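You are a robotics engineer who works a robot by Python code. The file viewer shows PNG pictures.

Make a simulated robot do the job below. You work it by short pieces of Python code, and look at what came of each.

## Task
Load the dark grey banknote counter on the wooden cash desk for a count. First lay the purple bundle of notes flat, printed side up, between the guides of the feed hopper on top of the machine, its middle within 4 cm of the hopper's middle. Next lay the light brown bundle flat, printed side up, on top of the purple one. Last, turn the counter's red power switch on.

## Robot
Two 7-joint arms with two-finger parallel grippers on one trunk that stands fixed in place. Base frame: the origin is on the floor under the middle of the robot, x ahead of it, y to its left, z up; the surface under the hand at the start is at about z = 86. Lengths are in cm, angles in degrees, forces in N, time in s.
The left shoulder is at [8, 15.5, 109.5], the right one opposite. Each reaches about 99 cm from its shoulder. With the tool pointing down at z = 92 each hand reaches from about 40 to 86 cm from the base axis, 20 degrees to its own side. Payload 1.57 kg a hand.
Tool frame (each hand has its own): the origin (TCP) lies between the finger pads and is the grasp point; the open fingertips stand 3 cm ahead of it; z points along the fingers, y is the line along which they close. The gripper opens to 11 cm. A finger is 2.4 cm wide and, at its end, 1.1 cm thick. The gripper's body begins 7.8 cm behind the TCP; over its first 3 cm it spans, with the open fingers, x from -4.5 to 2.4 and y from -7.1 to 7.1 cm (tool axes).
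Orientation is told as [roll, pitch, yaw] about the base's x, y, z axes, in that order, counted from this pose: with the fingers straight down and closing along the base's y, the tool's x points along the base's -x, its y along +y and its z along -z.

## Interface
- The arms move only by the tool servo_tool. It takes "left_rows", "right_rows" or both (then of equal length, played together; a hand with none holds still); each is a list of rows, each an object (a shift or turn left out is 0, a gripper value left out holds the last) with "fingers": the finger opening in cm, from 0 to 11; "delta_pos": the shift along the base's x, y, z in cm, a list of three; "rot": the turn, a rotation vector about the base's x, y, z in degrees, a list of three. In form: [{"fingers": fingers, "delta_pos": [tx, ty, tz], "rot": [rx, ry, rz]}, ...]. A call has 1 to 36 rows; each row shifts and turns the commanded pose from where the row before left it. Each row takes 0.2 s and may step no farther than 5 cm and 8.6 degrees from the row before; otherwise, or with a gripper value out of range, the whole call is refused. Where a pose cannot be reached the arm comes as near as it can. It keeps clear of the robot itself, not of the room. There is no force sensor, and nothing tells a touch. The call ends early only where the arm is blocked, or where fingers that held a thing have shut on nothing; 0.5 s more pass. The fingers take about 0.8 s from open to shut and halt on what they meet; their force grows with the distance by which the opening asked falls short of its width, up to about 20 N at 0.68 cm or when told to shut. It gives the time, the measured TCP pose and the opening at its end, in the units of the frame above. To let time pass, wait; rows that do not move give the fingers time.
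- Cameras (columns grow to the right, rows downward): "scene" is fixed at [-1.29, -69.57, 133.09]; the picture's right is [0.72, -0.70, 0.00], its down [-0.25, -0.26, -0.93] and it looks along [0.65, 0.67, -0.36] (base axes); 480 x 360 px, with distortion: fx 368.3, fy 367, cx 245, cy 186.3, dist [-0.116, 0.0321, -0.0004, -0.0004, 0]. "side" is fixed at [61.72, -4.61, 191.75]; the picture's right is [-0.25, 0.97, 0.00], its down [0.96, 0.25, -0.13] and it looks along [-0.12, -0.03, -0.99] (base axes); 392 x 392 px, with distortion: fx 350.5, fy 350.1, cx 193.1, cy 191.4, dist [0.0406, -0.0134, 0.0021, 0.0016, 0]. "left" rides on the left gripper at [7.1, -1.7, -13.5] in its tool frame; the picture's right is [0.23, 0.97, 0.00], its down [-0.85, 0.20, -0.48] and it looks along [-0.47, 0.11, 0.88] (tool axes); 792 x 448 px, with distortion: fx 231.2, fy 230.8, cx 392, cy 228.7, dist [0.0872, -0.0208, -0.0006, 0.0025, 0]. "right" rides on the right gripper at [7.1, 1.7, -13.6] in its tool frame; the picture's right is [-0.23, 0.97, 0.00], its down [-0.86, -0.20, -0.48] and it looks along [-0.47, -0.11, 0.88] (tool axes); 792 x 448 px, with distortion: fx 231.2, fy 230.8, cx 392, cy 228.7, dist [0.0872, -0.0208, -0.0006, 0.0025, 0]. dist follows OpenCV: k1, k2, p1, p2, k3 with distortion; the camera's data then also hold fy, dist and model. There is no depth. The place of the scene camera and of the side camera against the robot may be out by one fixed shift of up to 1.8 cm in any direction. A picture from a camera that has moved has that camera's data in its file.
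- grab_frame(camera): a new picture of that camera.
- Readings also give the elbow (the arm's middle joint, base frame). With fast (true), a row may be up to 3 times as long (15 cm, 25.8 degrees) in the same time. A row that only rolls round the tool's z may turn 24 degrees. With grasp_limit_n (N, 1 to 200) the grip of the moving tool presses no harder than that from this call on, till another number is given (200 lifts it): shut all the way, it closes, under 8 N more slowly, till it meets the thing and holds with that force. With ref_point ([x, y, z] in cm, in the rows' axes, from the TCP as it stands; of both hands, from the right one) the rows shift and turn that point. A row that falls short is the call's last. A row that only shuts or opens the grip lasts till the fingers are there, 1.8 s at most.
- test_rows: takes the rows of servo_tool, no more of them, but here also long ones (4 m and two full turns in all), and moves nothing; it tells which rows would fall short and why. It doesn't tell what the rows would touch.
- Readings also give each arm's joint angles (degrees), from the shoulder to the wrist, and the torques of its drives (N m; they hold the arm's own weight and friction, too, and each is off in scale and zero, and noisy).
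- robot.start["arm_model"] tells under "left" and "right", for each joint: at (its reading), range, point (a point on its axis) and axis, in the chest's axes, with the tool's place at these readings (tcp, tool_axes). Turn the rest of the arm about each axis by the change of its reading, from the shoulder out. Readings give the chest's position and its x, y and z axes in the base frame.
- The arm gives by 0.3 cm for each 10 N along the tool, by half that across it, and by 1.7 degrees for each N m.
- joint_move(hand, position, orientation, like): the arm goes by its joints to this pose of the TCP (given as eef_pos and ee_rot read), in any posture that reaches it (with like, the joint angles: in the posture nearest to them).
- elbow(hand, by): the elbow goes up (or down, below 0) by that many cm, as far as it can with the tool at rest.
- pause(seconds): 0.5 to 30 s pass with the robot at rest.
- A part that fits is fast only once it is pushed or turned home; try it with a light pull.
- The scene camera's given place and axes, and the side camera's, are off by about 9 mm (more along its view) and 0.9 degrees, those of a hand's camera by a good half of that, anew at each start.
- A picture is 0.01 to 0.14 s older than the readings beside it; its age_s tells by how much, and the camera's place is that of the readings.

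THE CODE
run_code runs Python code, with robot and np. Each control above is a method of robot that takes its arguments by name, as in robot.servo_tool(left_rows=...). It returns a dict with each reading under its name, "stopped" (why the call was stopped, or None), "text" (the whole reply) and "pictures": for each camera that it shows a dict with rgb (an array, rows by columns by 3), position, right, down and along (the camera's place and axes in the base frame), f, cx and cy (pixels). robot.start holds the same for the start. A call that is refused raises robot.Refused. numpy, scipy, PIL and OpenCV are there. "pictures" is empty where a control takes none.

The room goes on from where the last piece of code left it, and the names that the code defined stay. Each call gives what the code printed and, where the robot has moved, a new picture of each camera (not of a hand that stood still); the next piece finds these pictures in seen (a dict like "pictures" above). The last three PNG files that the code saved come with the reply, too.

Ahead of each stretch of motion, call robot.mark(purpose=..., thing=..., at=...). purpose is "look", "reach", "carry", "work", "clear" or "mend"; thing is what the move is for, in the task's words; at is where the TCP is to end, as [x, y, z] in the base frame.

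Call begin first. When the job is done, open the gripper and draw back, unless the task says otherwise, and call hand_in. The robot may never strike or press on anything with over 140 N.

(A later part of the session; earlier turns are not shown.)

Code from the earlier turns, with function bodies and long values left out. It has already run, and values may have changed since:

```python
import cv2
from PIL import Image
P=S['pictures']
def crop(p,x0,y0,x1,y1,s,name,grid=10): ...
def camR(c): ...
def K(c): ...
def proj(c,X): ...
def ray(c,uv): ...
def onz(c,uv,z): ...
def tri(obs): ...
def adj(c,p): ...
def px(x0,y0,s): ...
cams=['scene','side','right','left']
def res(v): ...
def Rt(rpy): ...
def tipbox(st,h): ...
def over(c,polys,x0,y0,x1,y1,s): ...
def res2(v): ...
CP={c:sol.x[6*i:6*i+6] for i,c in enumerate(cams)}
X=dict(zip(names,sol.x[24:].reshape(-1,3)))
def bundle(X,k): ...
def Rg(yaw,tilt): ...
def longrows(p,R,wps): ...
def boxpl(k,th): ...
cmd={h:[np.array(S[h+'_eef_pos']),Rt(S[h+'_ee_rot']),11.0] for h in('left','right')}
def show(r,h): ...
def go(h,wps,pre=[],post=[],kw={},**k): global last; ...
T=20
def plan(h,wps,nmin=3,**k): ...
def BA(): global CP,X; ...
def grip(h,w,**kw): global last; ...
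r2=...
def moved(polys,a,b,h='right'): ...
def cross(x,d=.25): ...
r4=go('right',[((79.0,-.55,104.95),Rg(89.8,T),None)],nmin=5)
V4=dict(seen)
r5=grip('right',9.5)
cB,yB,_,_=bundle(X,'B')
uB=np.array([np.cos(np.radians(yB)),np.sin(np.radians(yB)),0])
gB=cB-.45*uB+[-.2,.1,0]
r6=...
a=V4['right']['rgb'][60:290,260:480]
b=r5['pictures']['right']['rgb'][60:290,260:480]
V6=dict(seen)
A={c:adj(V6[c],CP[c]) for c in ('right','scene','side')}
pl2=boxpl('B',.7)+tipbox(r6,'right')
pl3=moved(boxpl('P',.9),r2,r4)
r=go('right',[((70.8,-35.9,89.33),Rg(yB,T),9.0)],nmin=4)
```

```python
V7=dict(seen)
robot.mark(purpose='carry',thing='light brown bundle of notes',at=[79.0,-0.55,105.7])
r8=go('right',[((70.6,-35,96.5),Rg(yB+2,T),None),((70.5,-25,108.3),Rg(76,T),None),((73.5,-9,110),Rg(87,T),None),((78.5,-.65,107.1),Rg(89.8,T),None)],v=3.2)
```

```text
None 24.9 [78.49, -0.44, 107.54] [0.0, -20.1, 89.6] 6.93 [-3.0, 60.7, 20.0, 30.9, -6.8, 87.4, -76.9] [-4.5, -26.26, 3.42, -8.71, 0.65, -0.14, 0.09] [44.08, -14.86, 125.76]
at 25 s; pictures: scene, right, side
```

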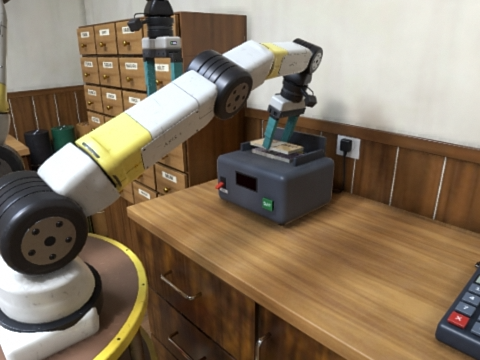

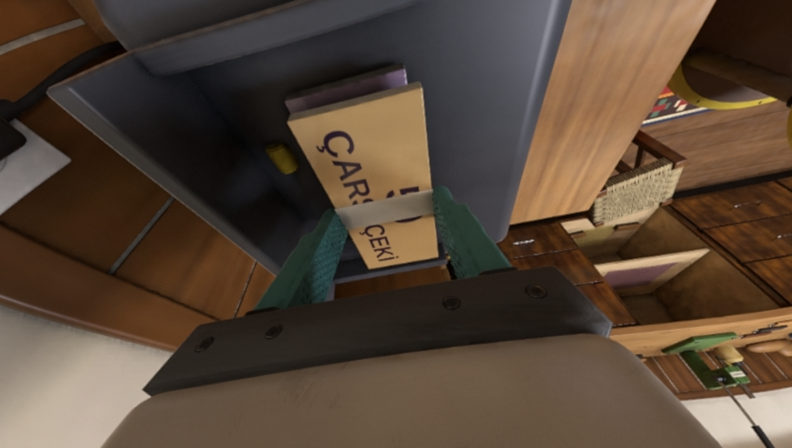

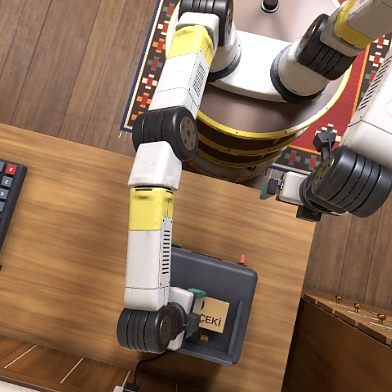

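```python
r9=go('right',[((79.0,-.6,105.6),Rg(89.8,T),None)],nmin=5)
a=robot.grab_frame(camera='right')['pictures']['right'];b=robot.grab_frame(camera='scene')['pictures']['scene']
crop(a,260,55,480,290,4,'a.png',0);crop(b,235,120,330,175,11,'b.png',0)
```

```text
None 26.3 [79.21, -0.4, 106.03] [0.0, -19.9, 89.8] 6.93 [-3.1, 62.7, 19.8, 29.1, -7.0, 87.0, -77.4] [-3.97, -23.38, 3.03, -8.22, 0.11, -0.24, 0.01] [44.52, -14.62, 124.59]
at 26 s; pictures: scene, right, side, a.png, b.png
```

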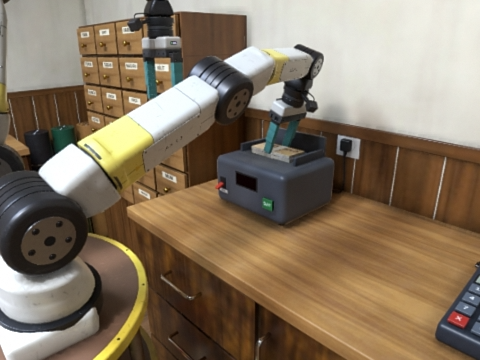

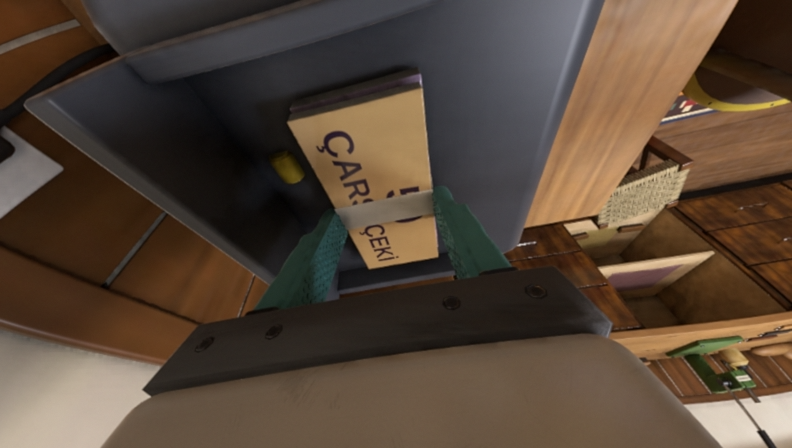

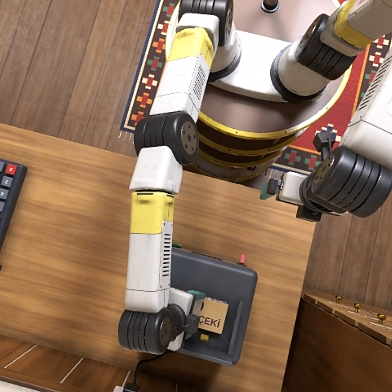

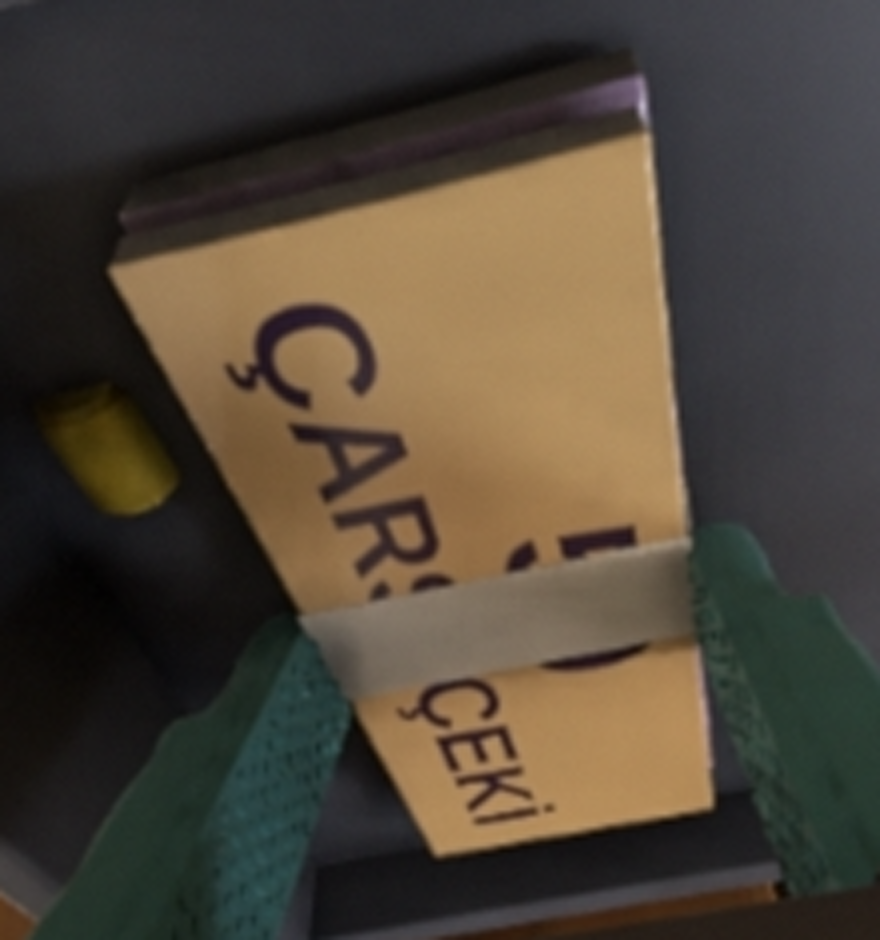

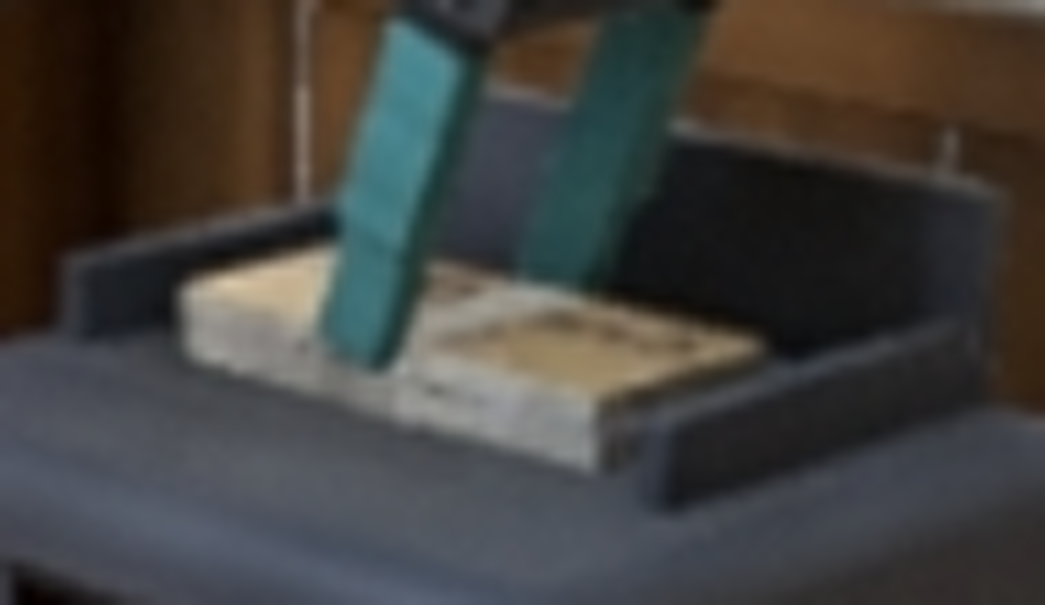

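```python
robot.mark(purpose='clear',thing='light brown bundle of notes',at=[58,-26,113])
grip('right',9.5)
r10=go('right',[((78.6,-1.3,107.8),Rg(89.8,T),None),((72,-8,111),Rg(88,T),None),((58,-26,113),Rg(80,T),None)],v=3.4)
C={c:adj(P[c],CP[c]) for c in cams}
sc=px(200,110,7);si=px(120,230,7);ri=px(500,80,4);le=px(210,170,6)
print('base top',tri([(C['side'],si(854,232)),(C['scene'],sc(152,508)),(C['right'],ri(884,175)),(C['left'],le(920,318))]))
print('disp TL',tri([(C['scene'],sc(248,424)),(C['right'],ri(858,247)),(C['left'],le(722,370))]))
print('disp BL',tri([(C['scene'],sc(251,519)),(C['right'],ri(724,230)),(C['left'],le(749,308))]))
print('plate TL',tri([(C['scene'],sc(140,464)),(C['right'],ri(974,179)),(C['left'],le(946,352))]))
pL,QL,_=cmd['left']
for t in (45,55,65):
  for yw in (0,-10):
    w=[([55,9.7,96],Rg(yw,t)),([61.5,9.7,91.5],Rg(yw,t)),([61.5,9.7,95],Rg(yw,t))]
    print(t,yw,robot.test_rows(left_rows=longrows(pL,QL,w))['text'])
a=robot.grab_frame(camera='right')['pictures']['right'];u=proj(adj(a,CP['right']),X['tip'])[0].astype(int);print(u)
crop(a,u[0]-35,u[1]-30,u[0]+35,u[1]+30,14,'a.png',5)
b=robot.grab_frame(camera='side')['pictures']['side'];crop(b,125,235,270,375,7,'b.png')
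```

```text
None 27.7 [78.98, -0.57, 105.82] [0.0, -19.9, 89.8] 9.51 [-2.8, 62.0, 19.8, 30.7, -6.9, 86.1, -77.4] [-4.2, -24.93, 4.51, -9.4, 0.52, -0.06, -0.01] [44.17, -15.02, 124.96]
None 31.4 [58.06, -26.06, 113.09] [0.1, -20.0, 80.0] 9.51 [31.5, 19.1, 19.9, 89.1, 4.9, 71.9, -94.6] [-3.22, -16.17, 3.99, -9.48, 0.35, 0.18, 0.08] [22.8, -28.56, 143.55]
base top [65.36  9.89 93.63]
disp TL [65.81  4.25 98.68]
disp BL [65.81  4.17 94.55]
plate TL [65.56 10.97 95.32]
45 0 every row is in reach
45 -10 every row is in reach
55 0 left hand would fall short: row 1 (row 1: joint 4 at its end (1 is at the shoulder); short by 2.9 cm and 6.0 degrees; another posture of the arm reaches the last pose)
55 -10 left hand would fall short: row 1 (row 1: joint 4 at its end (1 is at the shoulder); short by 3.4 cm and 7.0 degrees; another posture of the arm reaches the last pose)
65 0 left hand would fall short: row 1, 2 (row 1: joint 4 at its end (1 is at the shoulder); short by 6.7 cm and 16.0 degrees; another posture of the arm reaches the last pose)
65 -10 left hand would fall short: row 1, 2 (row 1: joint 4 at its end (1 is at the shoulder); short by 6.8 cm and 16.0 degrees; another posture of the arm reaches the last pose)
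[418 260]
at 31 s; pictures: scene, right, side, a.png, b.png
```

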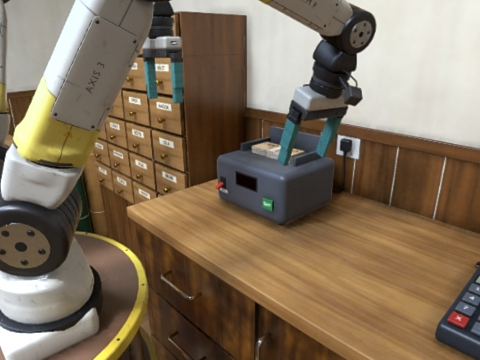

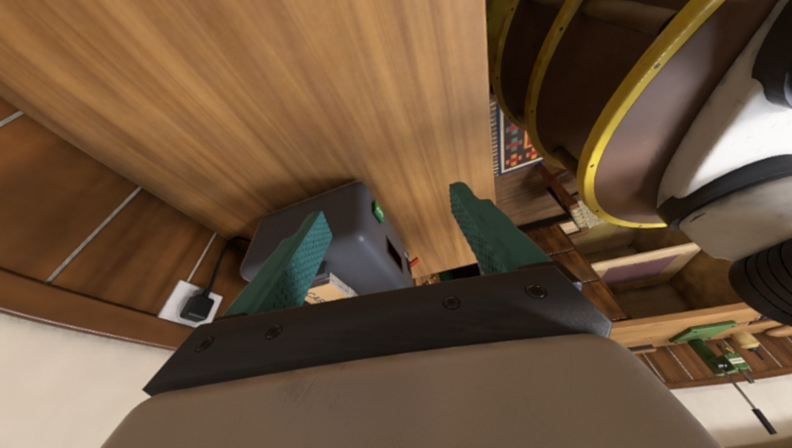

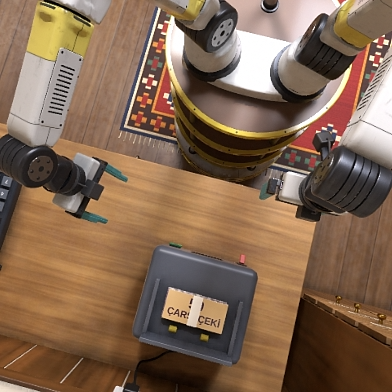

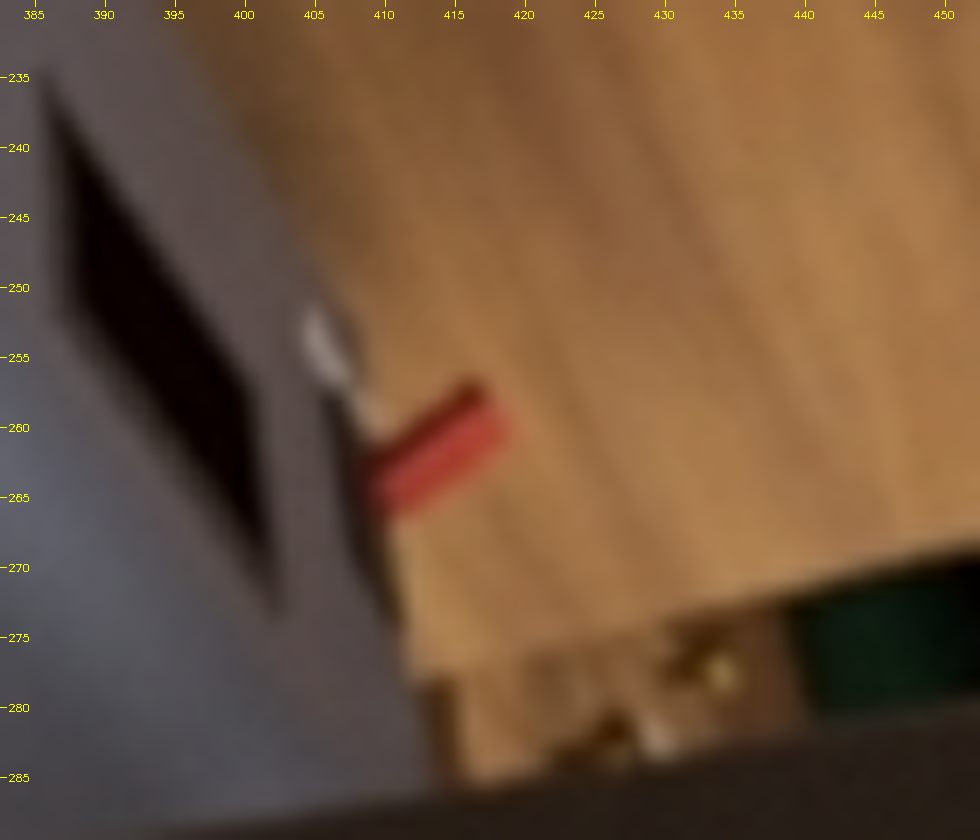

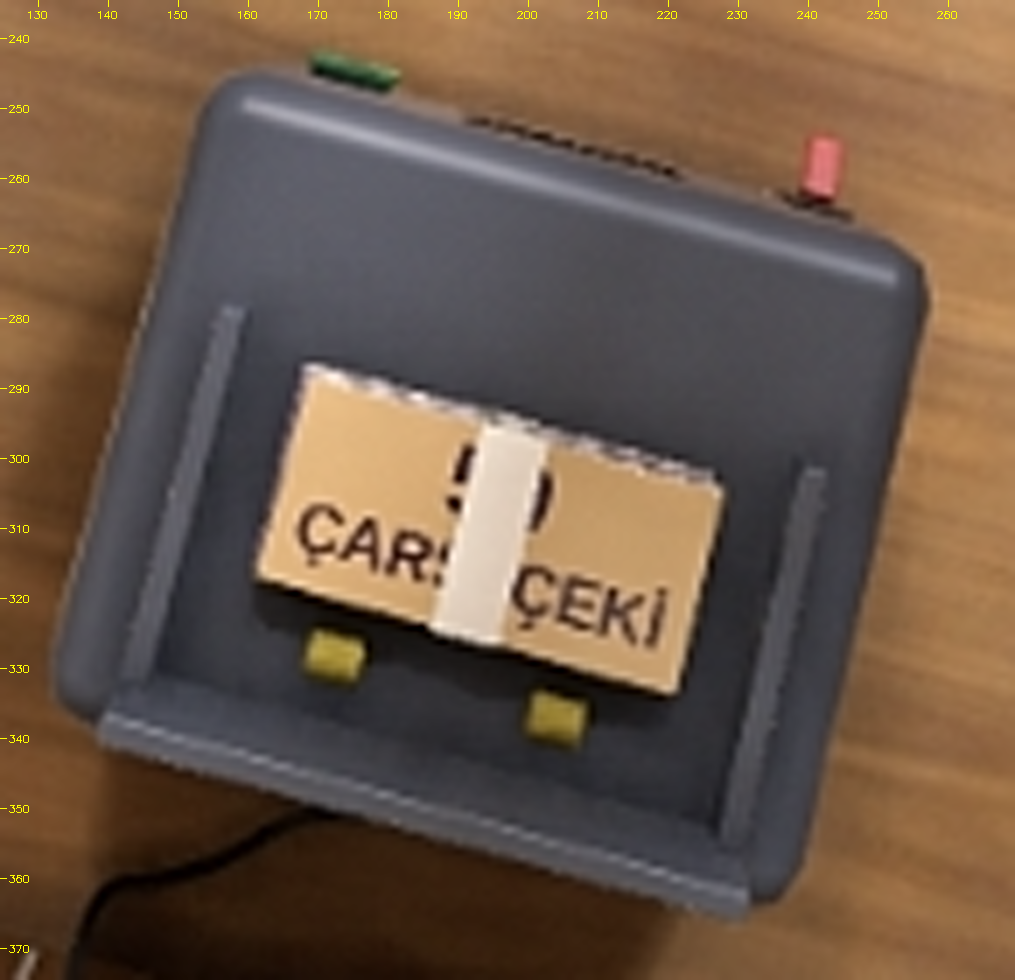

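```python
V10=dict(seen)
robot.mark(purpose='reach',thing='red power switch',at=[61.5,9.8,91.7])
r11=go('left',[((56,10.8,105),Rg(0,32),0),((58.8,9.8,95),Rg(0,48),0),((59.3,9.8,91.8),Rg(0,50),0)],v=3.4)
V11={c:robot.grab_frame(camera=c)['pictures'][c] for c in cams};A={c:adj(V11[c],CP[c]) for c in cams}
def lever(a,pv=np.array([65.5,9.83,93.3])):
    d=np.array([-np.cos(np.radians(a)),0,np.sin(np.radians(a))]);n=np.array([d[2],0,-d[0]])
    return [np.array([pv+l*d+t*n+[0,y,0] for l,t in [(0,.35),(2.4,.35),(2.4,-.35),(0,-.35)]]) for y in(-.6,.6)]
def swview(A,st,ang):
    pl=lever(ang)+tipbox(st,'left');ims=[]
    for c in cams:
        u=proj(A[c],[63.3,9.8,92.8])[0].astype(int);hw=50 if c=='left' else 25
        ims.append(over(A[c],pl,u[0]-hw,u[1]-hw,u[0]+hw,u[1]+hw,300//hw))
    Image.fromarray(np.vstack([np.hstack(ims[:2]),np.hstack(ims[2:])])).save('a.png')
swview(A,r11,-24)
```

```text
None 35.9 [59.08, 9.97, 91.85] [-0.3, -50.1, -0.2] 0.0 [6.8, 33.4, 17.8, 140.3, -155.0, 47.1, 152.8] [-3.77, -21.44, 3.98, -1.79, -0.56, 0.94, -0.18] [32.6, 21.99, 139.17]
at 36 s; pictures: scene, left, side, a.png
```

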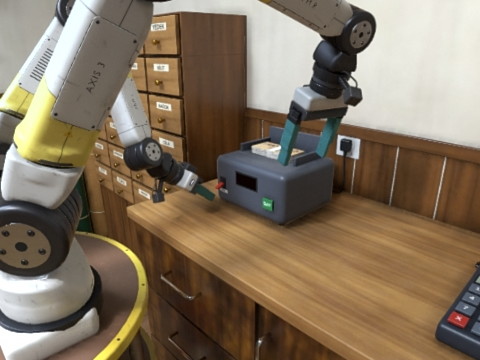

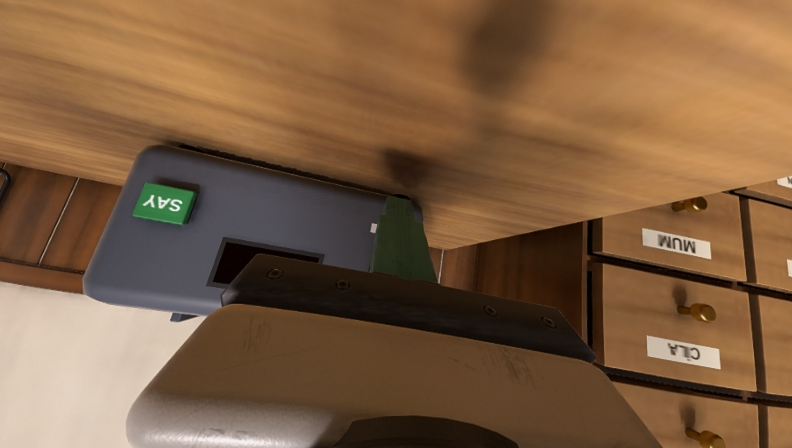

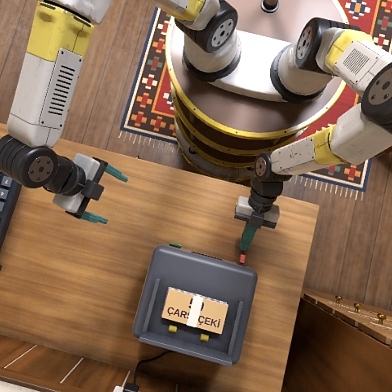

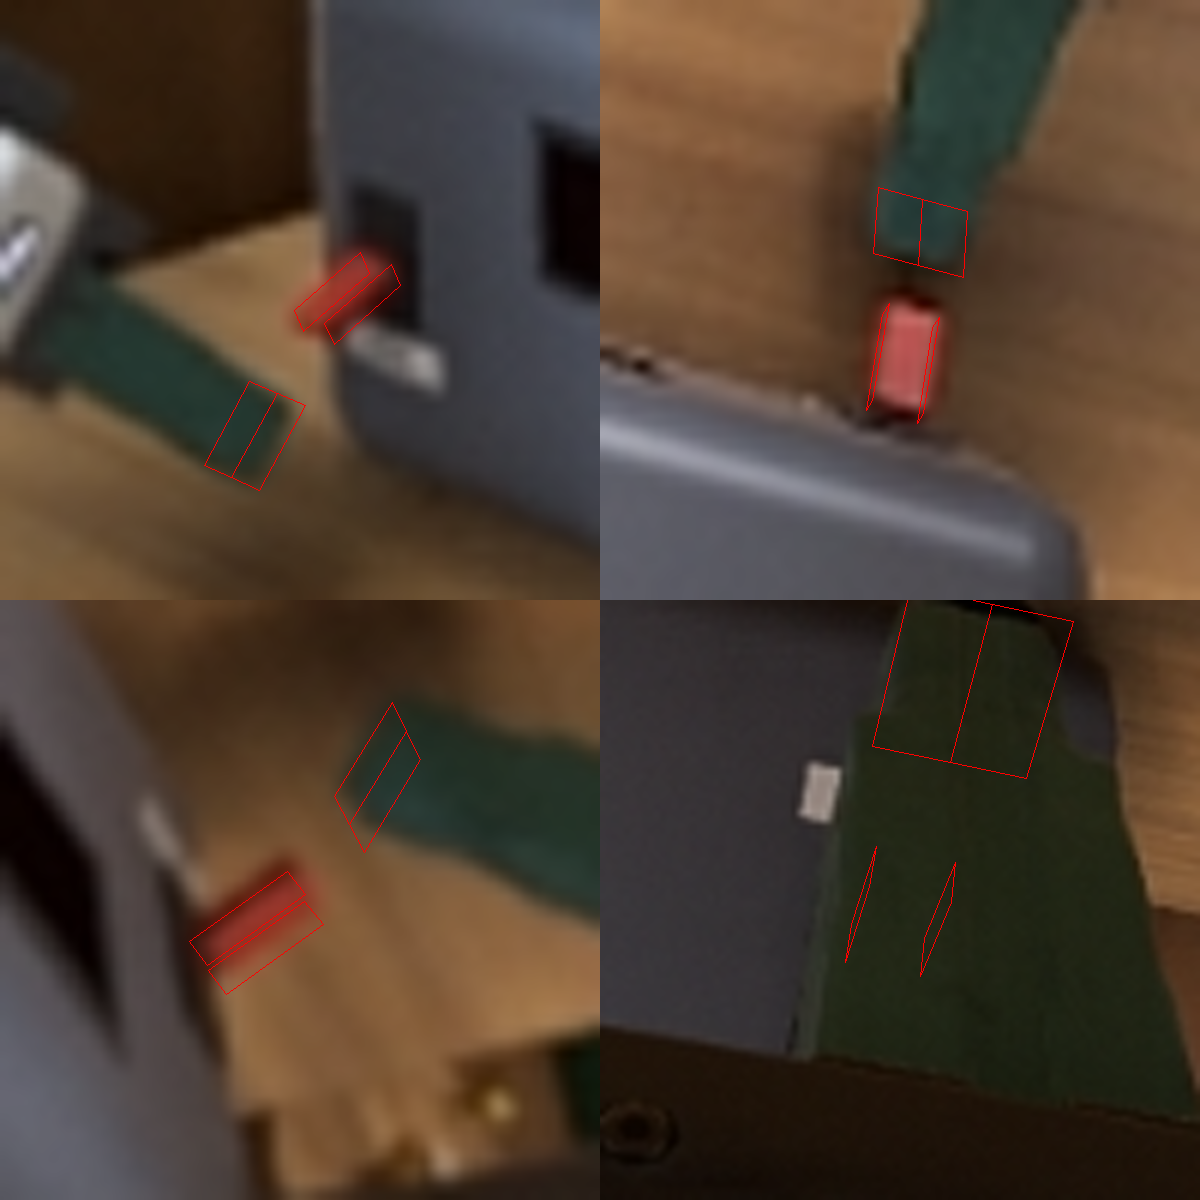

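```python
robot.mark(purpose='work',thing='red power switch',at=[61.5,9.75,94.1])
r12=go('left',[((61.4,9.75,91.8),Rg(0,50),None),((61.75,9.75,92.25),Rg(0,50),None),((61.5,9.75,93.2),Rg(0,50),None),((61.5,9.75,94.1),Rg(0,50),None)],v=.6)
V12={c:robot.grab_frame(camera=c)['pictures'][c] for c in cams};A={c:adj(V12[c],CP[c]) for c in cams}
swview(A,r12,24)
crop(V12['scene'],190,140,300,225,9,'b.png',0)
```

```text
None 38.3 [61.28, 9.77, 94.16] [0.0, -50.0, -0.1] 0.0 [12.8, 31.9, 25.3, 136.5, -148.3, 43.2, 144.0] [-3.91, -21.96, 5.22, -2.12, -0.68, 0.93, -0.12] [31.44, 24.05, 139.93]
at 38 s; pictures: scene, left, side, a.png, b.png
```

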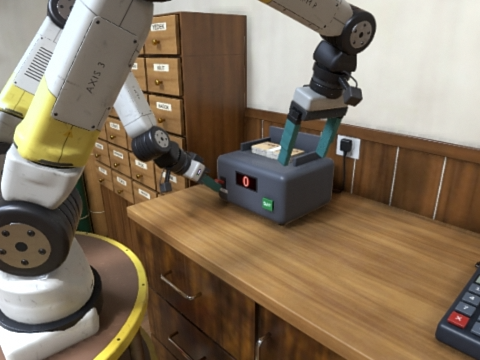

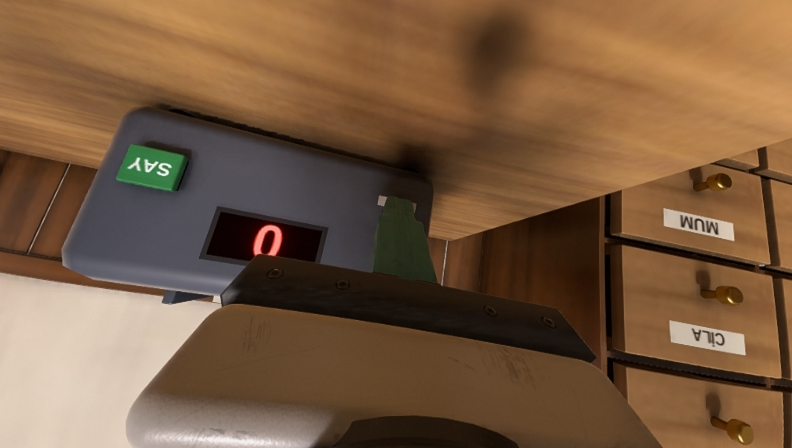

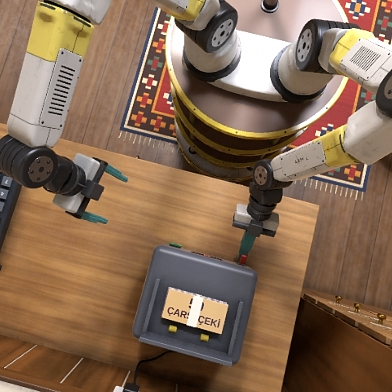

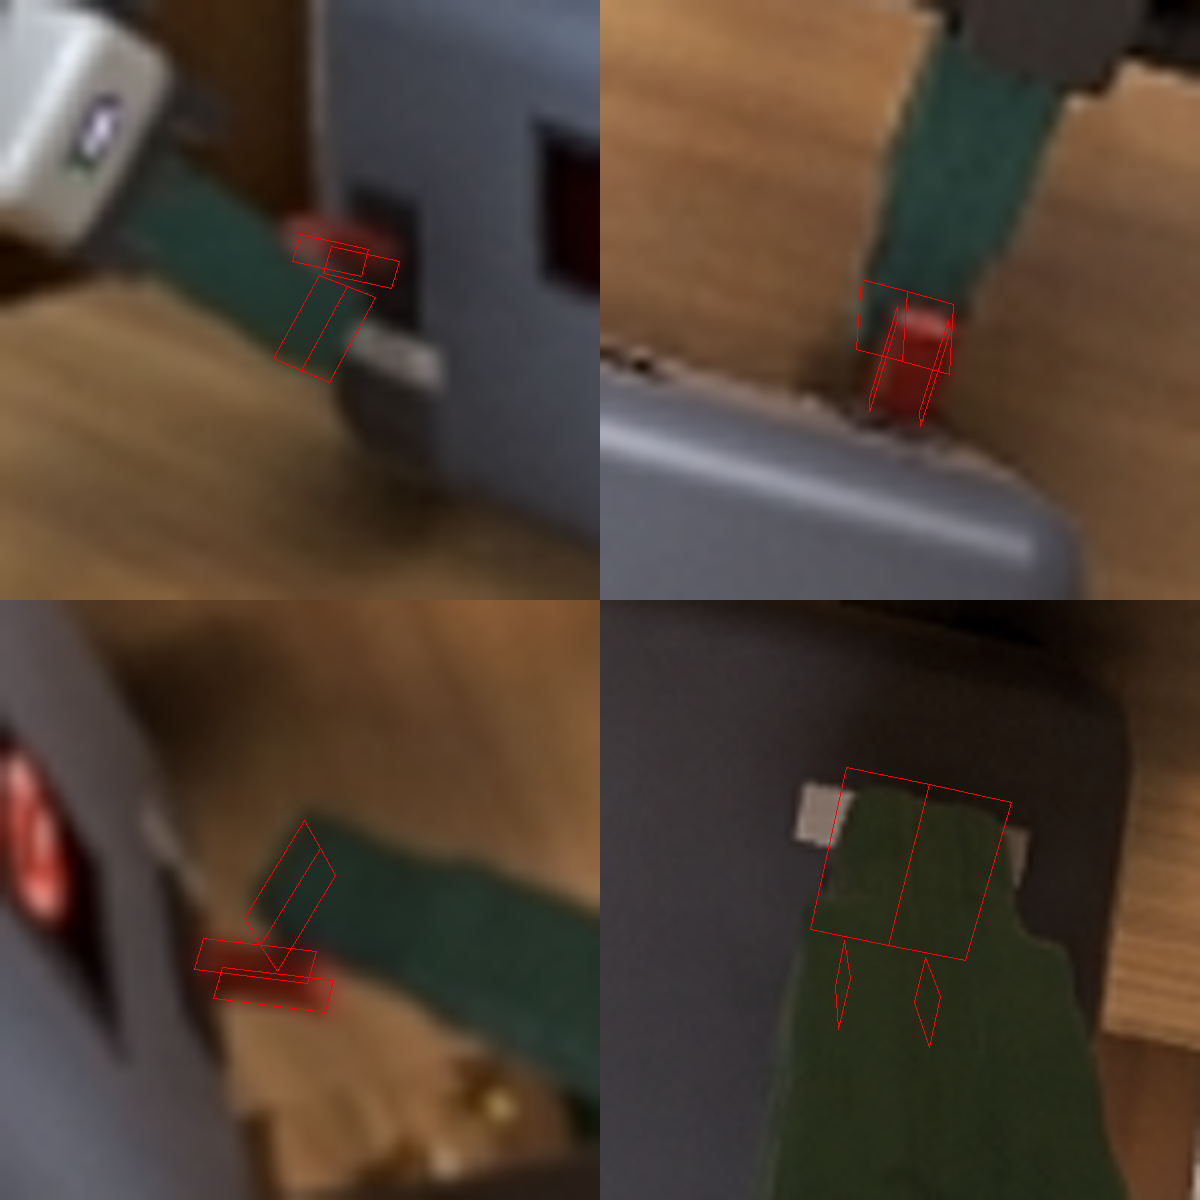

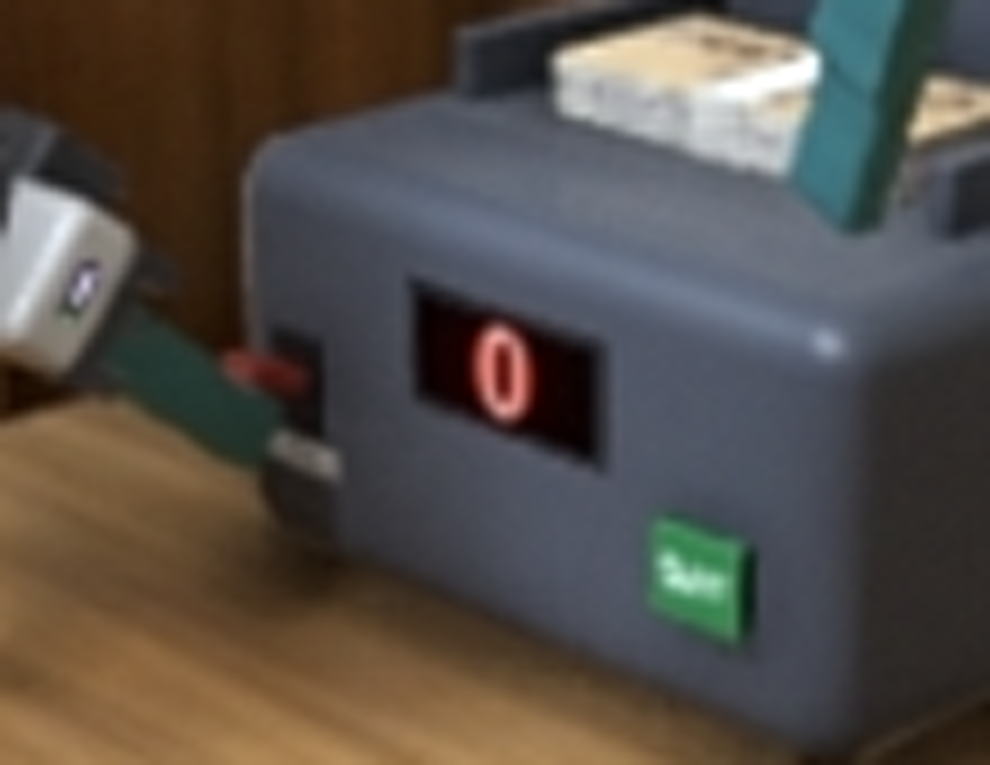

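```python
robot.mark(purpose='clear',thing='red power switch',at=[53.5,12,113])
r13=go('left',[((59.0,9.8,94.3),Rg(0,50),0),((56.8,10.5,101),Rg(0,52),4),((53.5,12,113),Rg(0,57),11)],v=2.6)
V13={c:robot.grab_frame(camera=c)['pictures'][c] for c in cams}
crop(V13['scene'],200,110,350,240,7,'a.png',0);crop(V13['side'],120,230,270,380,7,'b.png',0)
```

```text
None 41.1 [53.32, 12.14, 112.95] [0.1, -56.9, -0.3] 10.82 [17.5, -7.8, 28.6, 144.8, -138.5, 18.0, 141.2] [-1.91, -8.74, 1.05, -5.04, -0.44, 0.94, -0.2] [6.64, 19.32, 148.97]
at 41 s; pictures: scene, left, side, a.png, b.png
```

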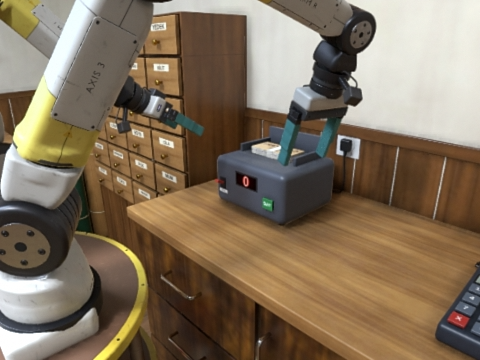

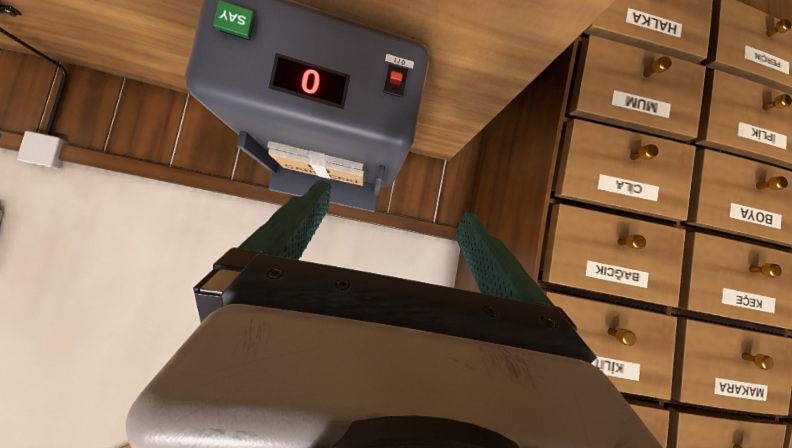

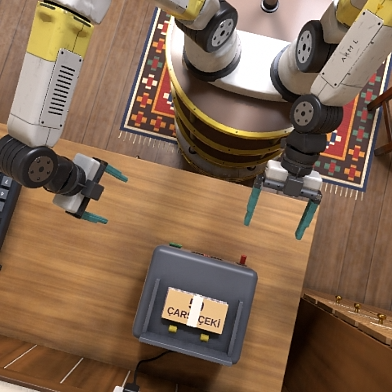

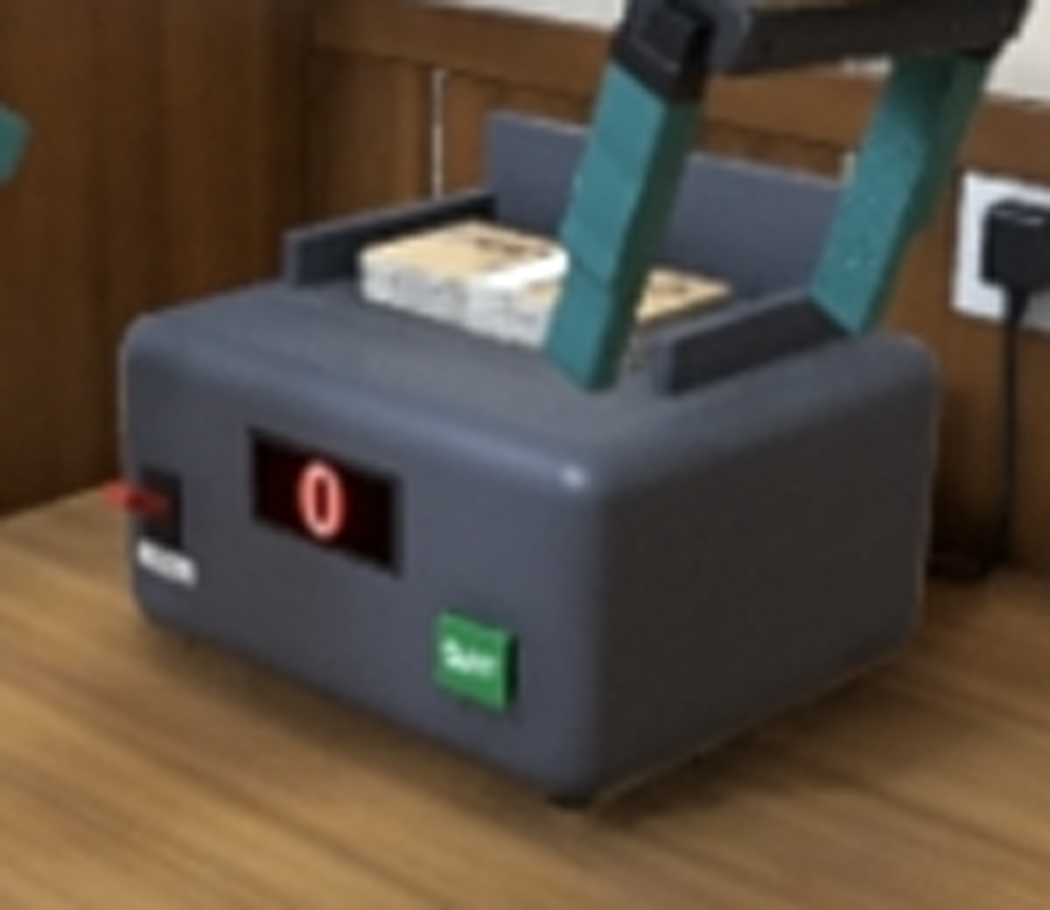

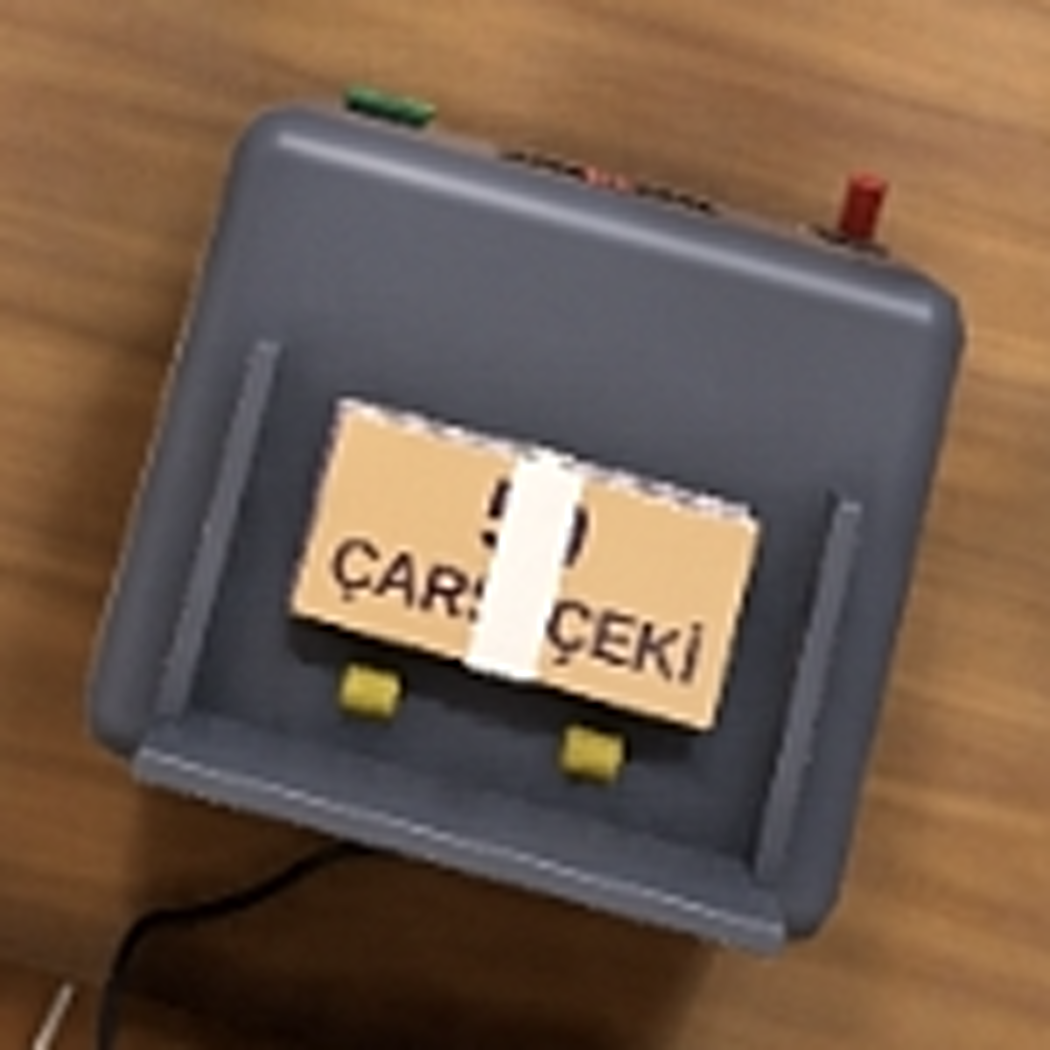

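Request:
hand_in()

```text
Handed in.
```

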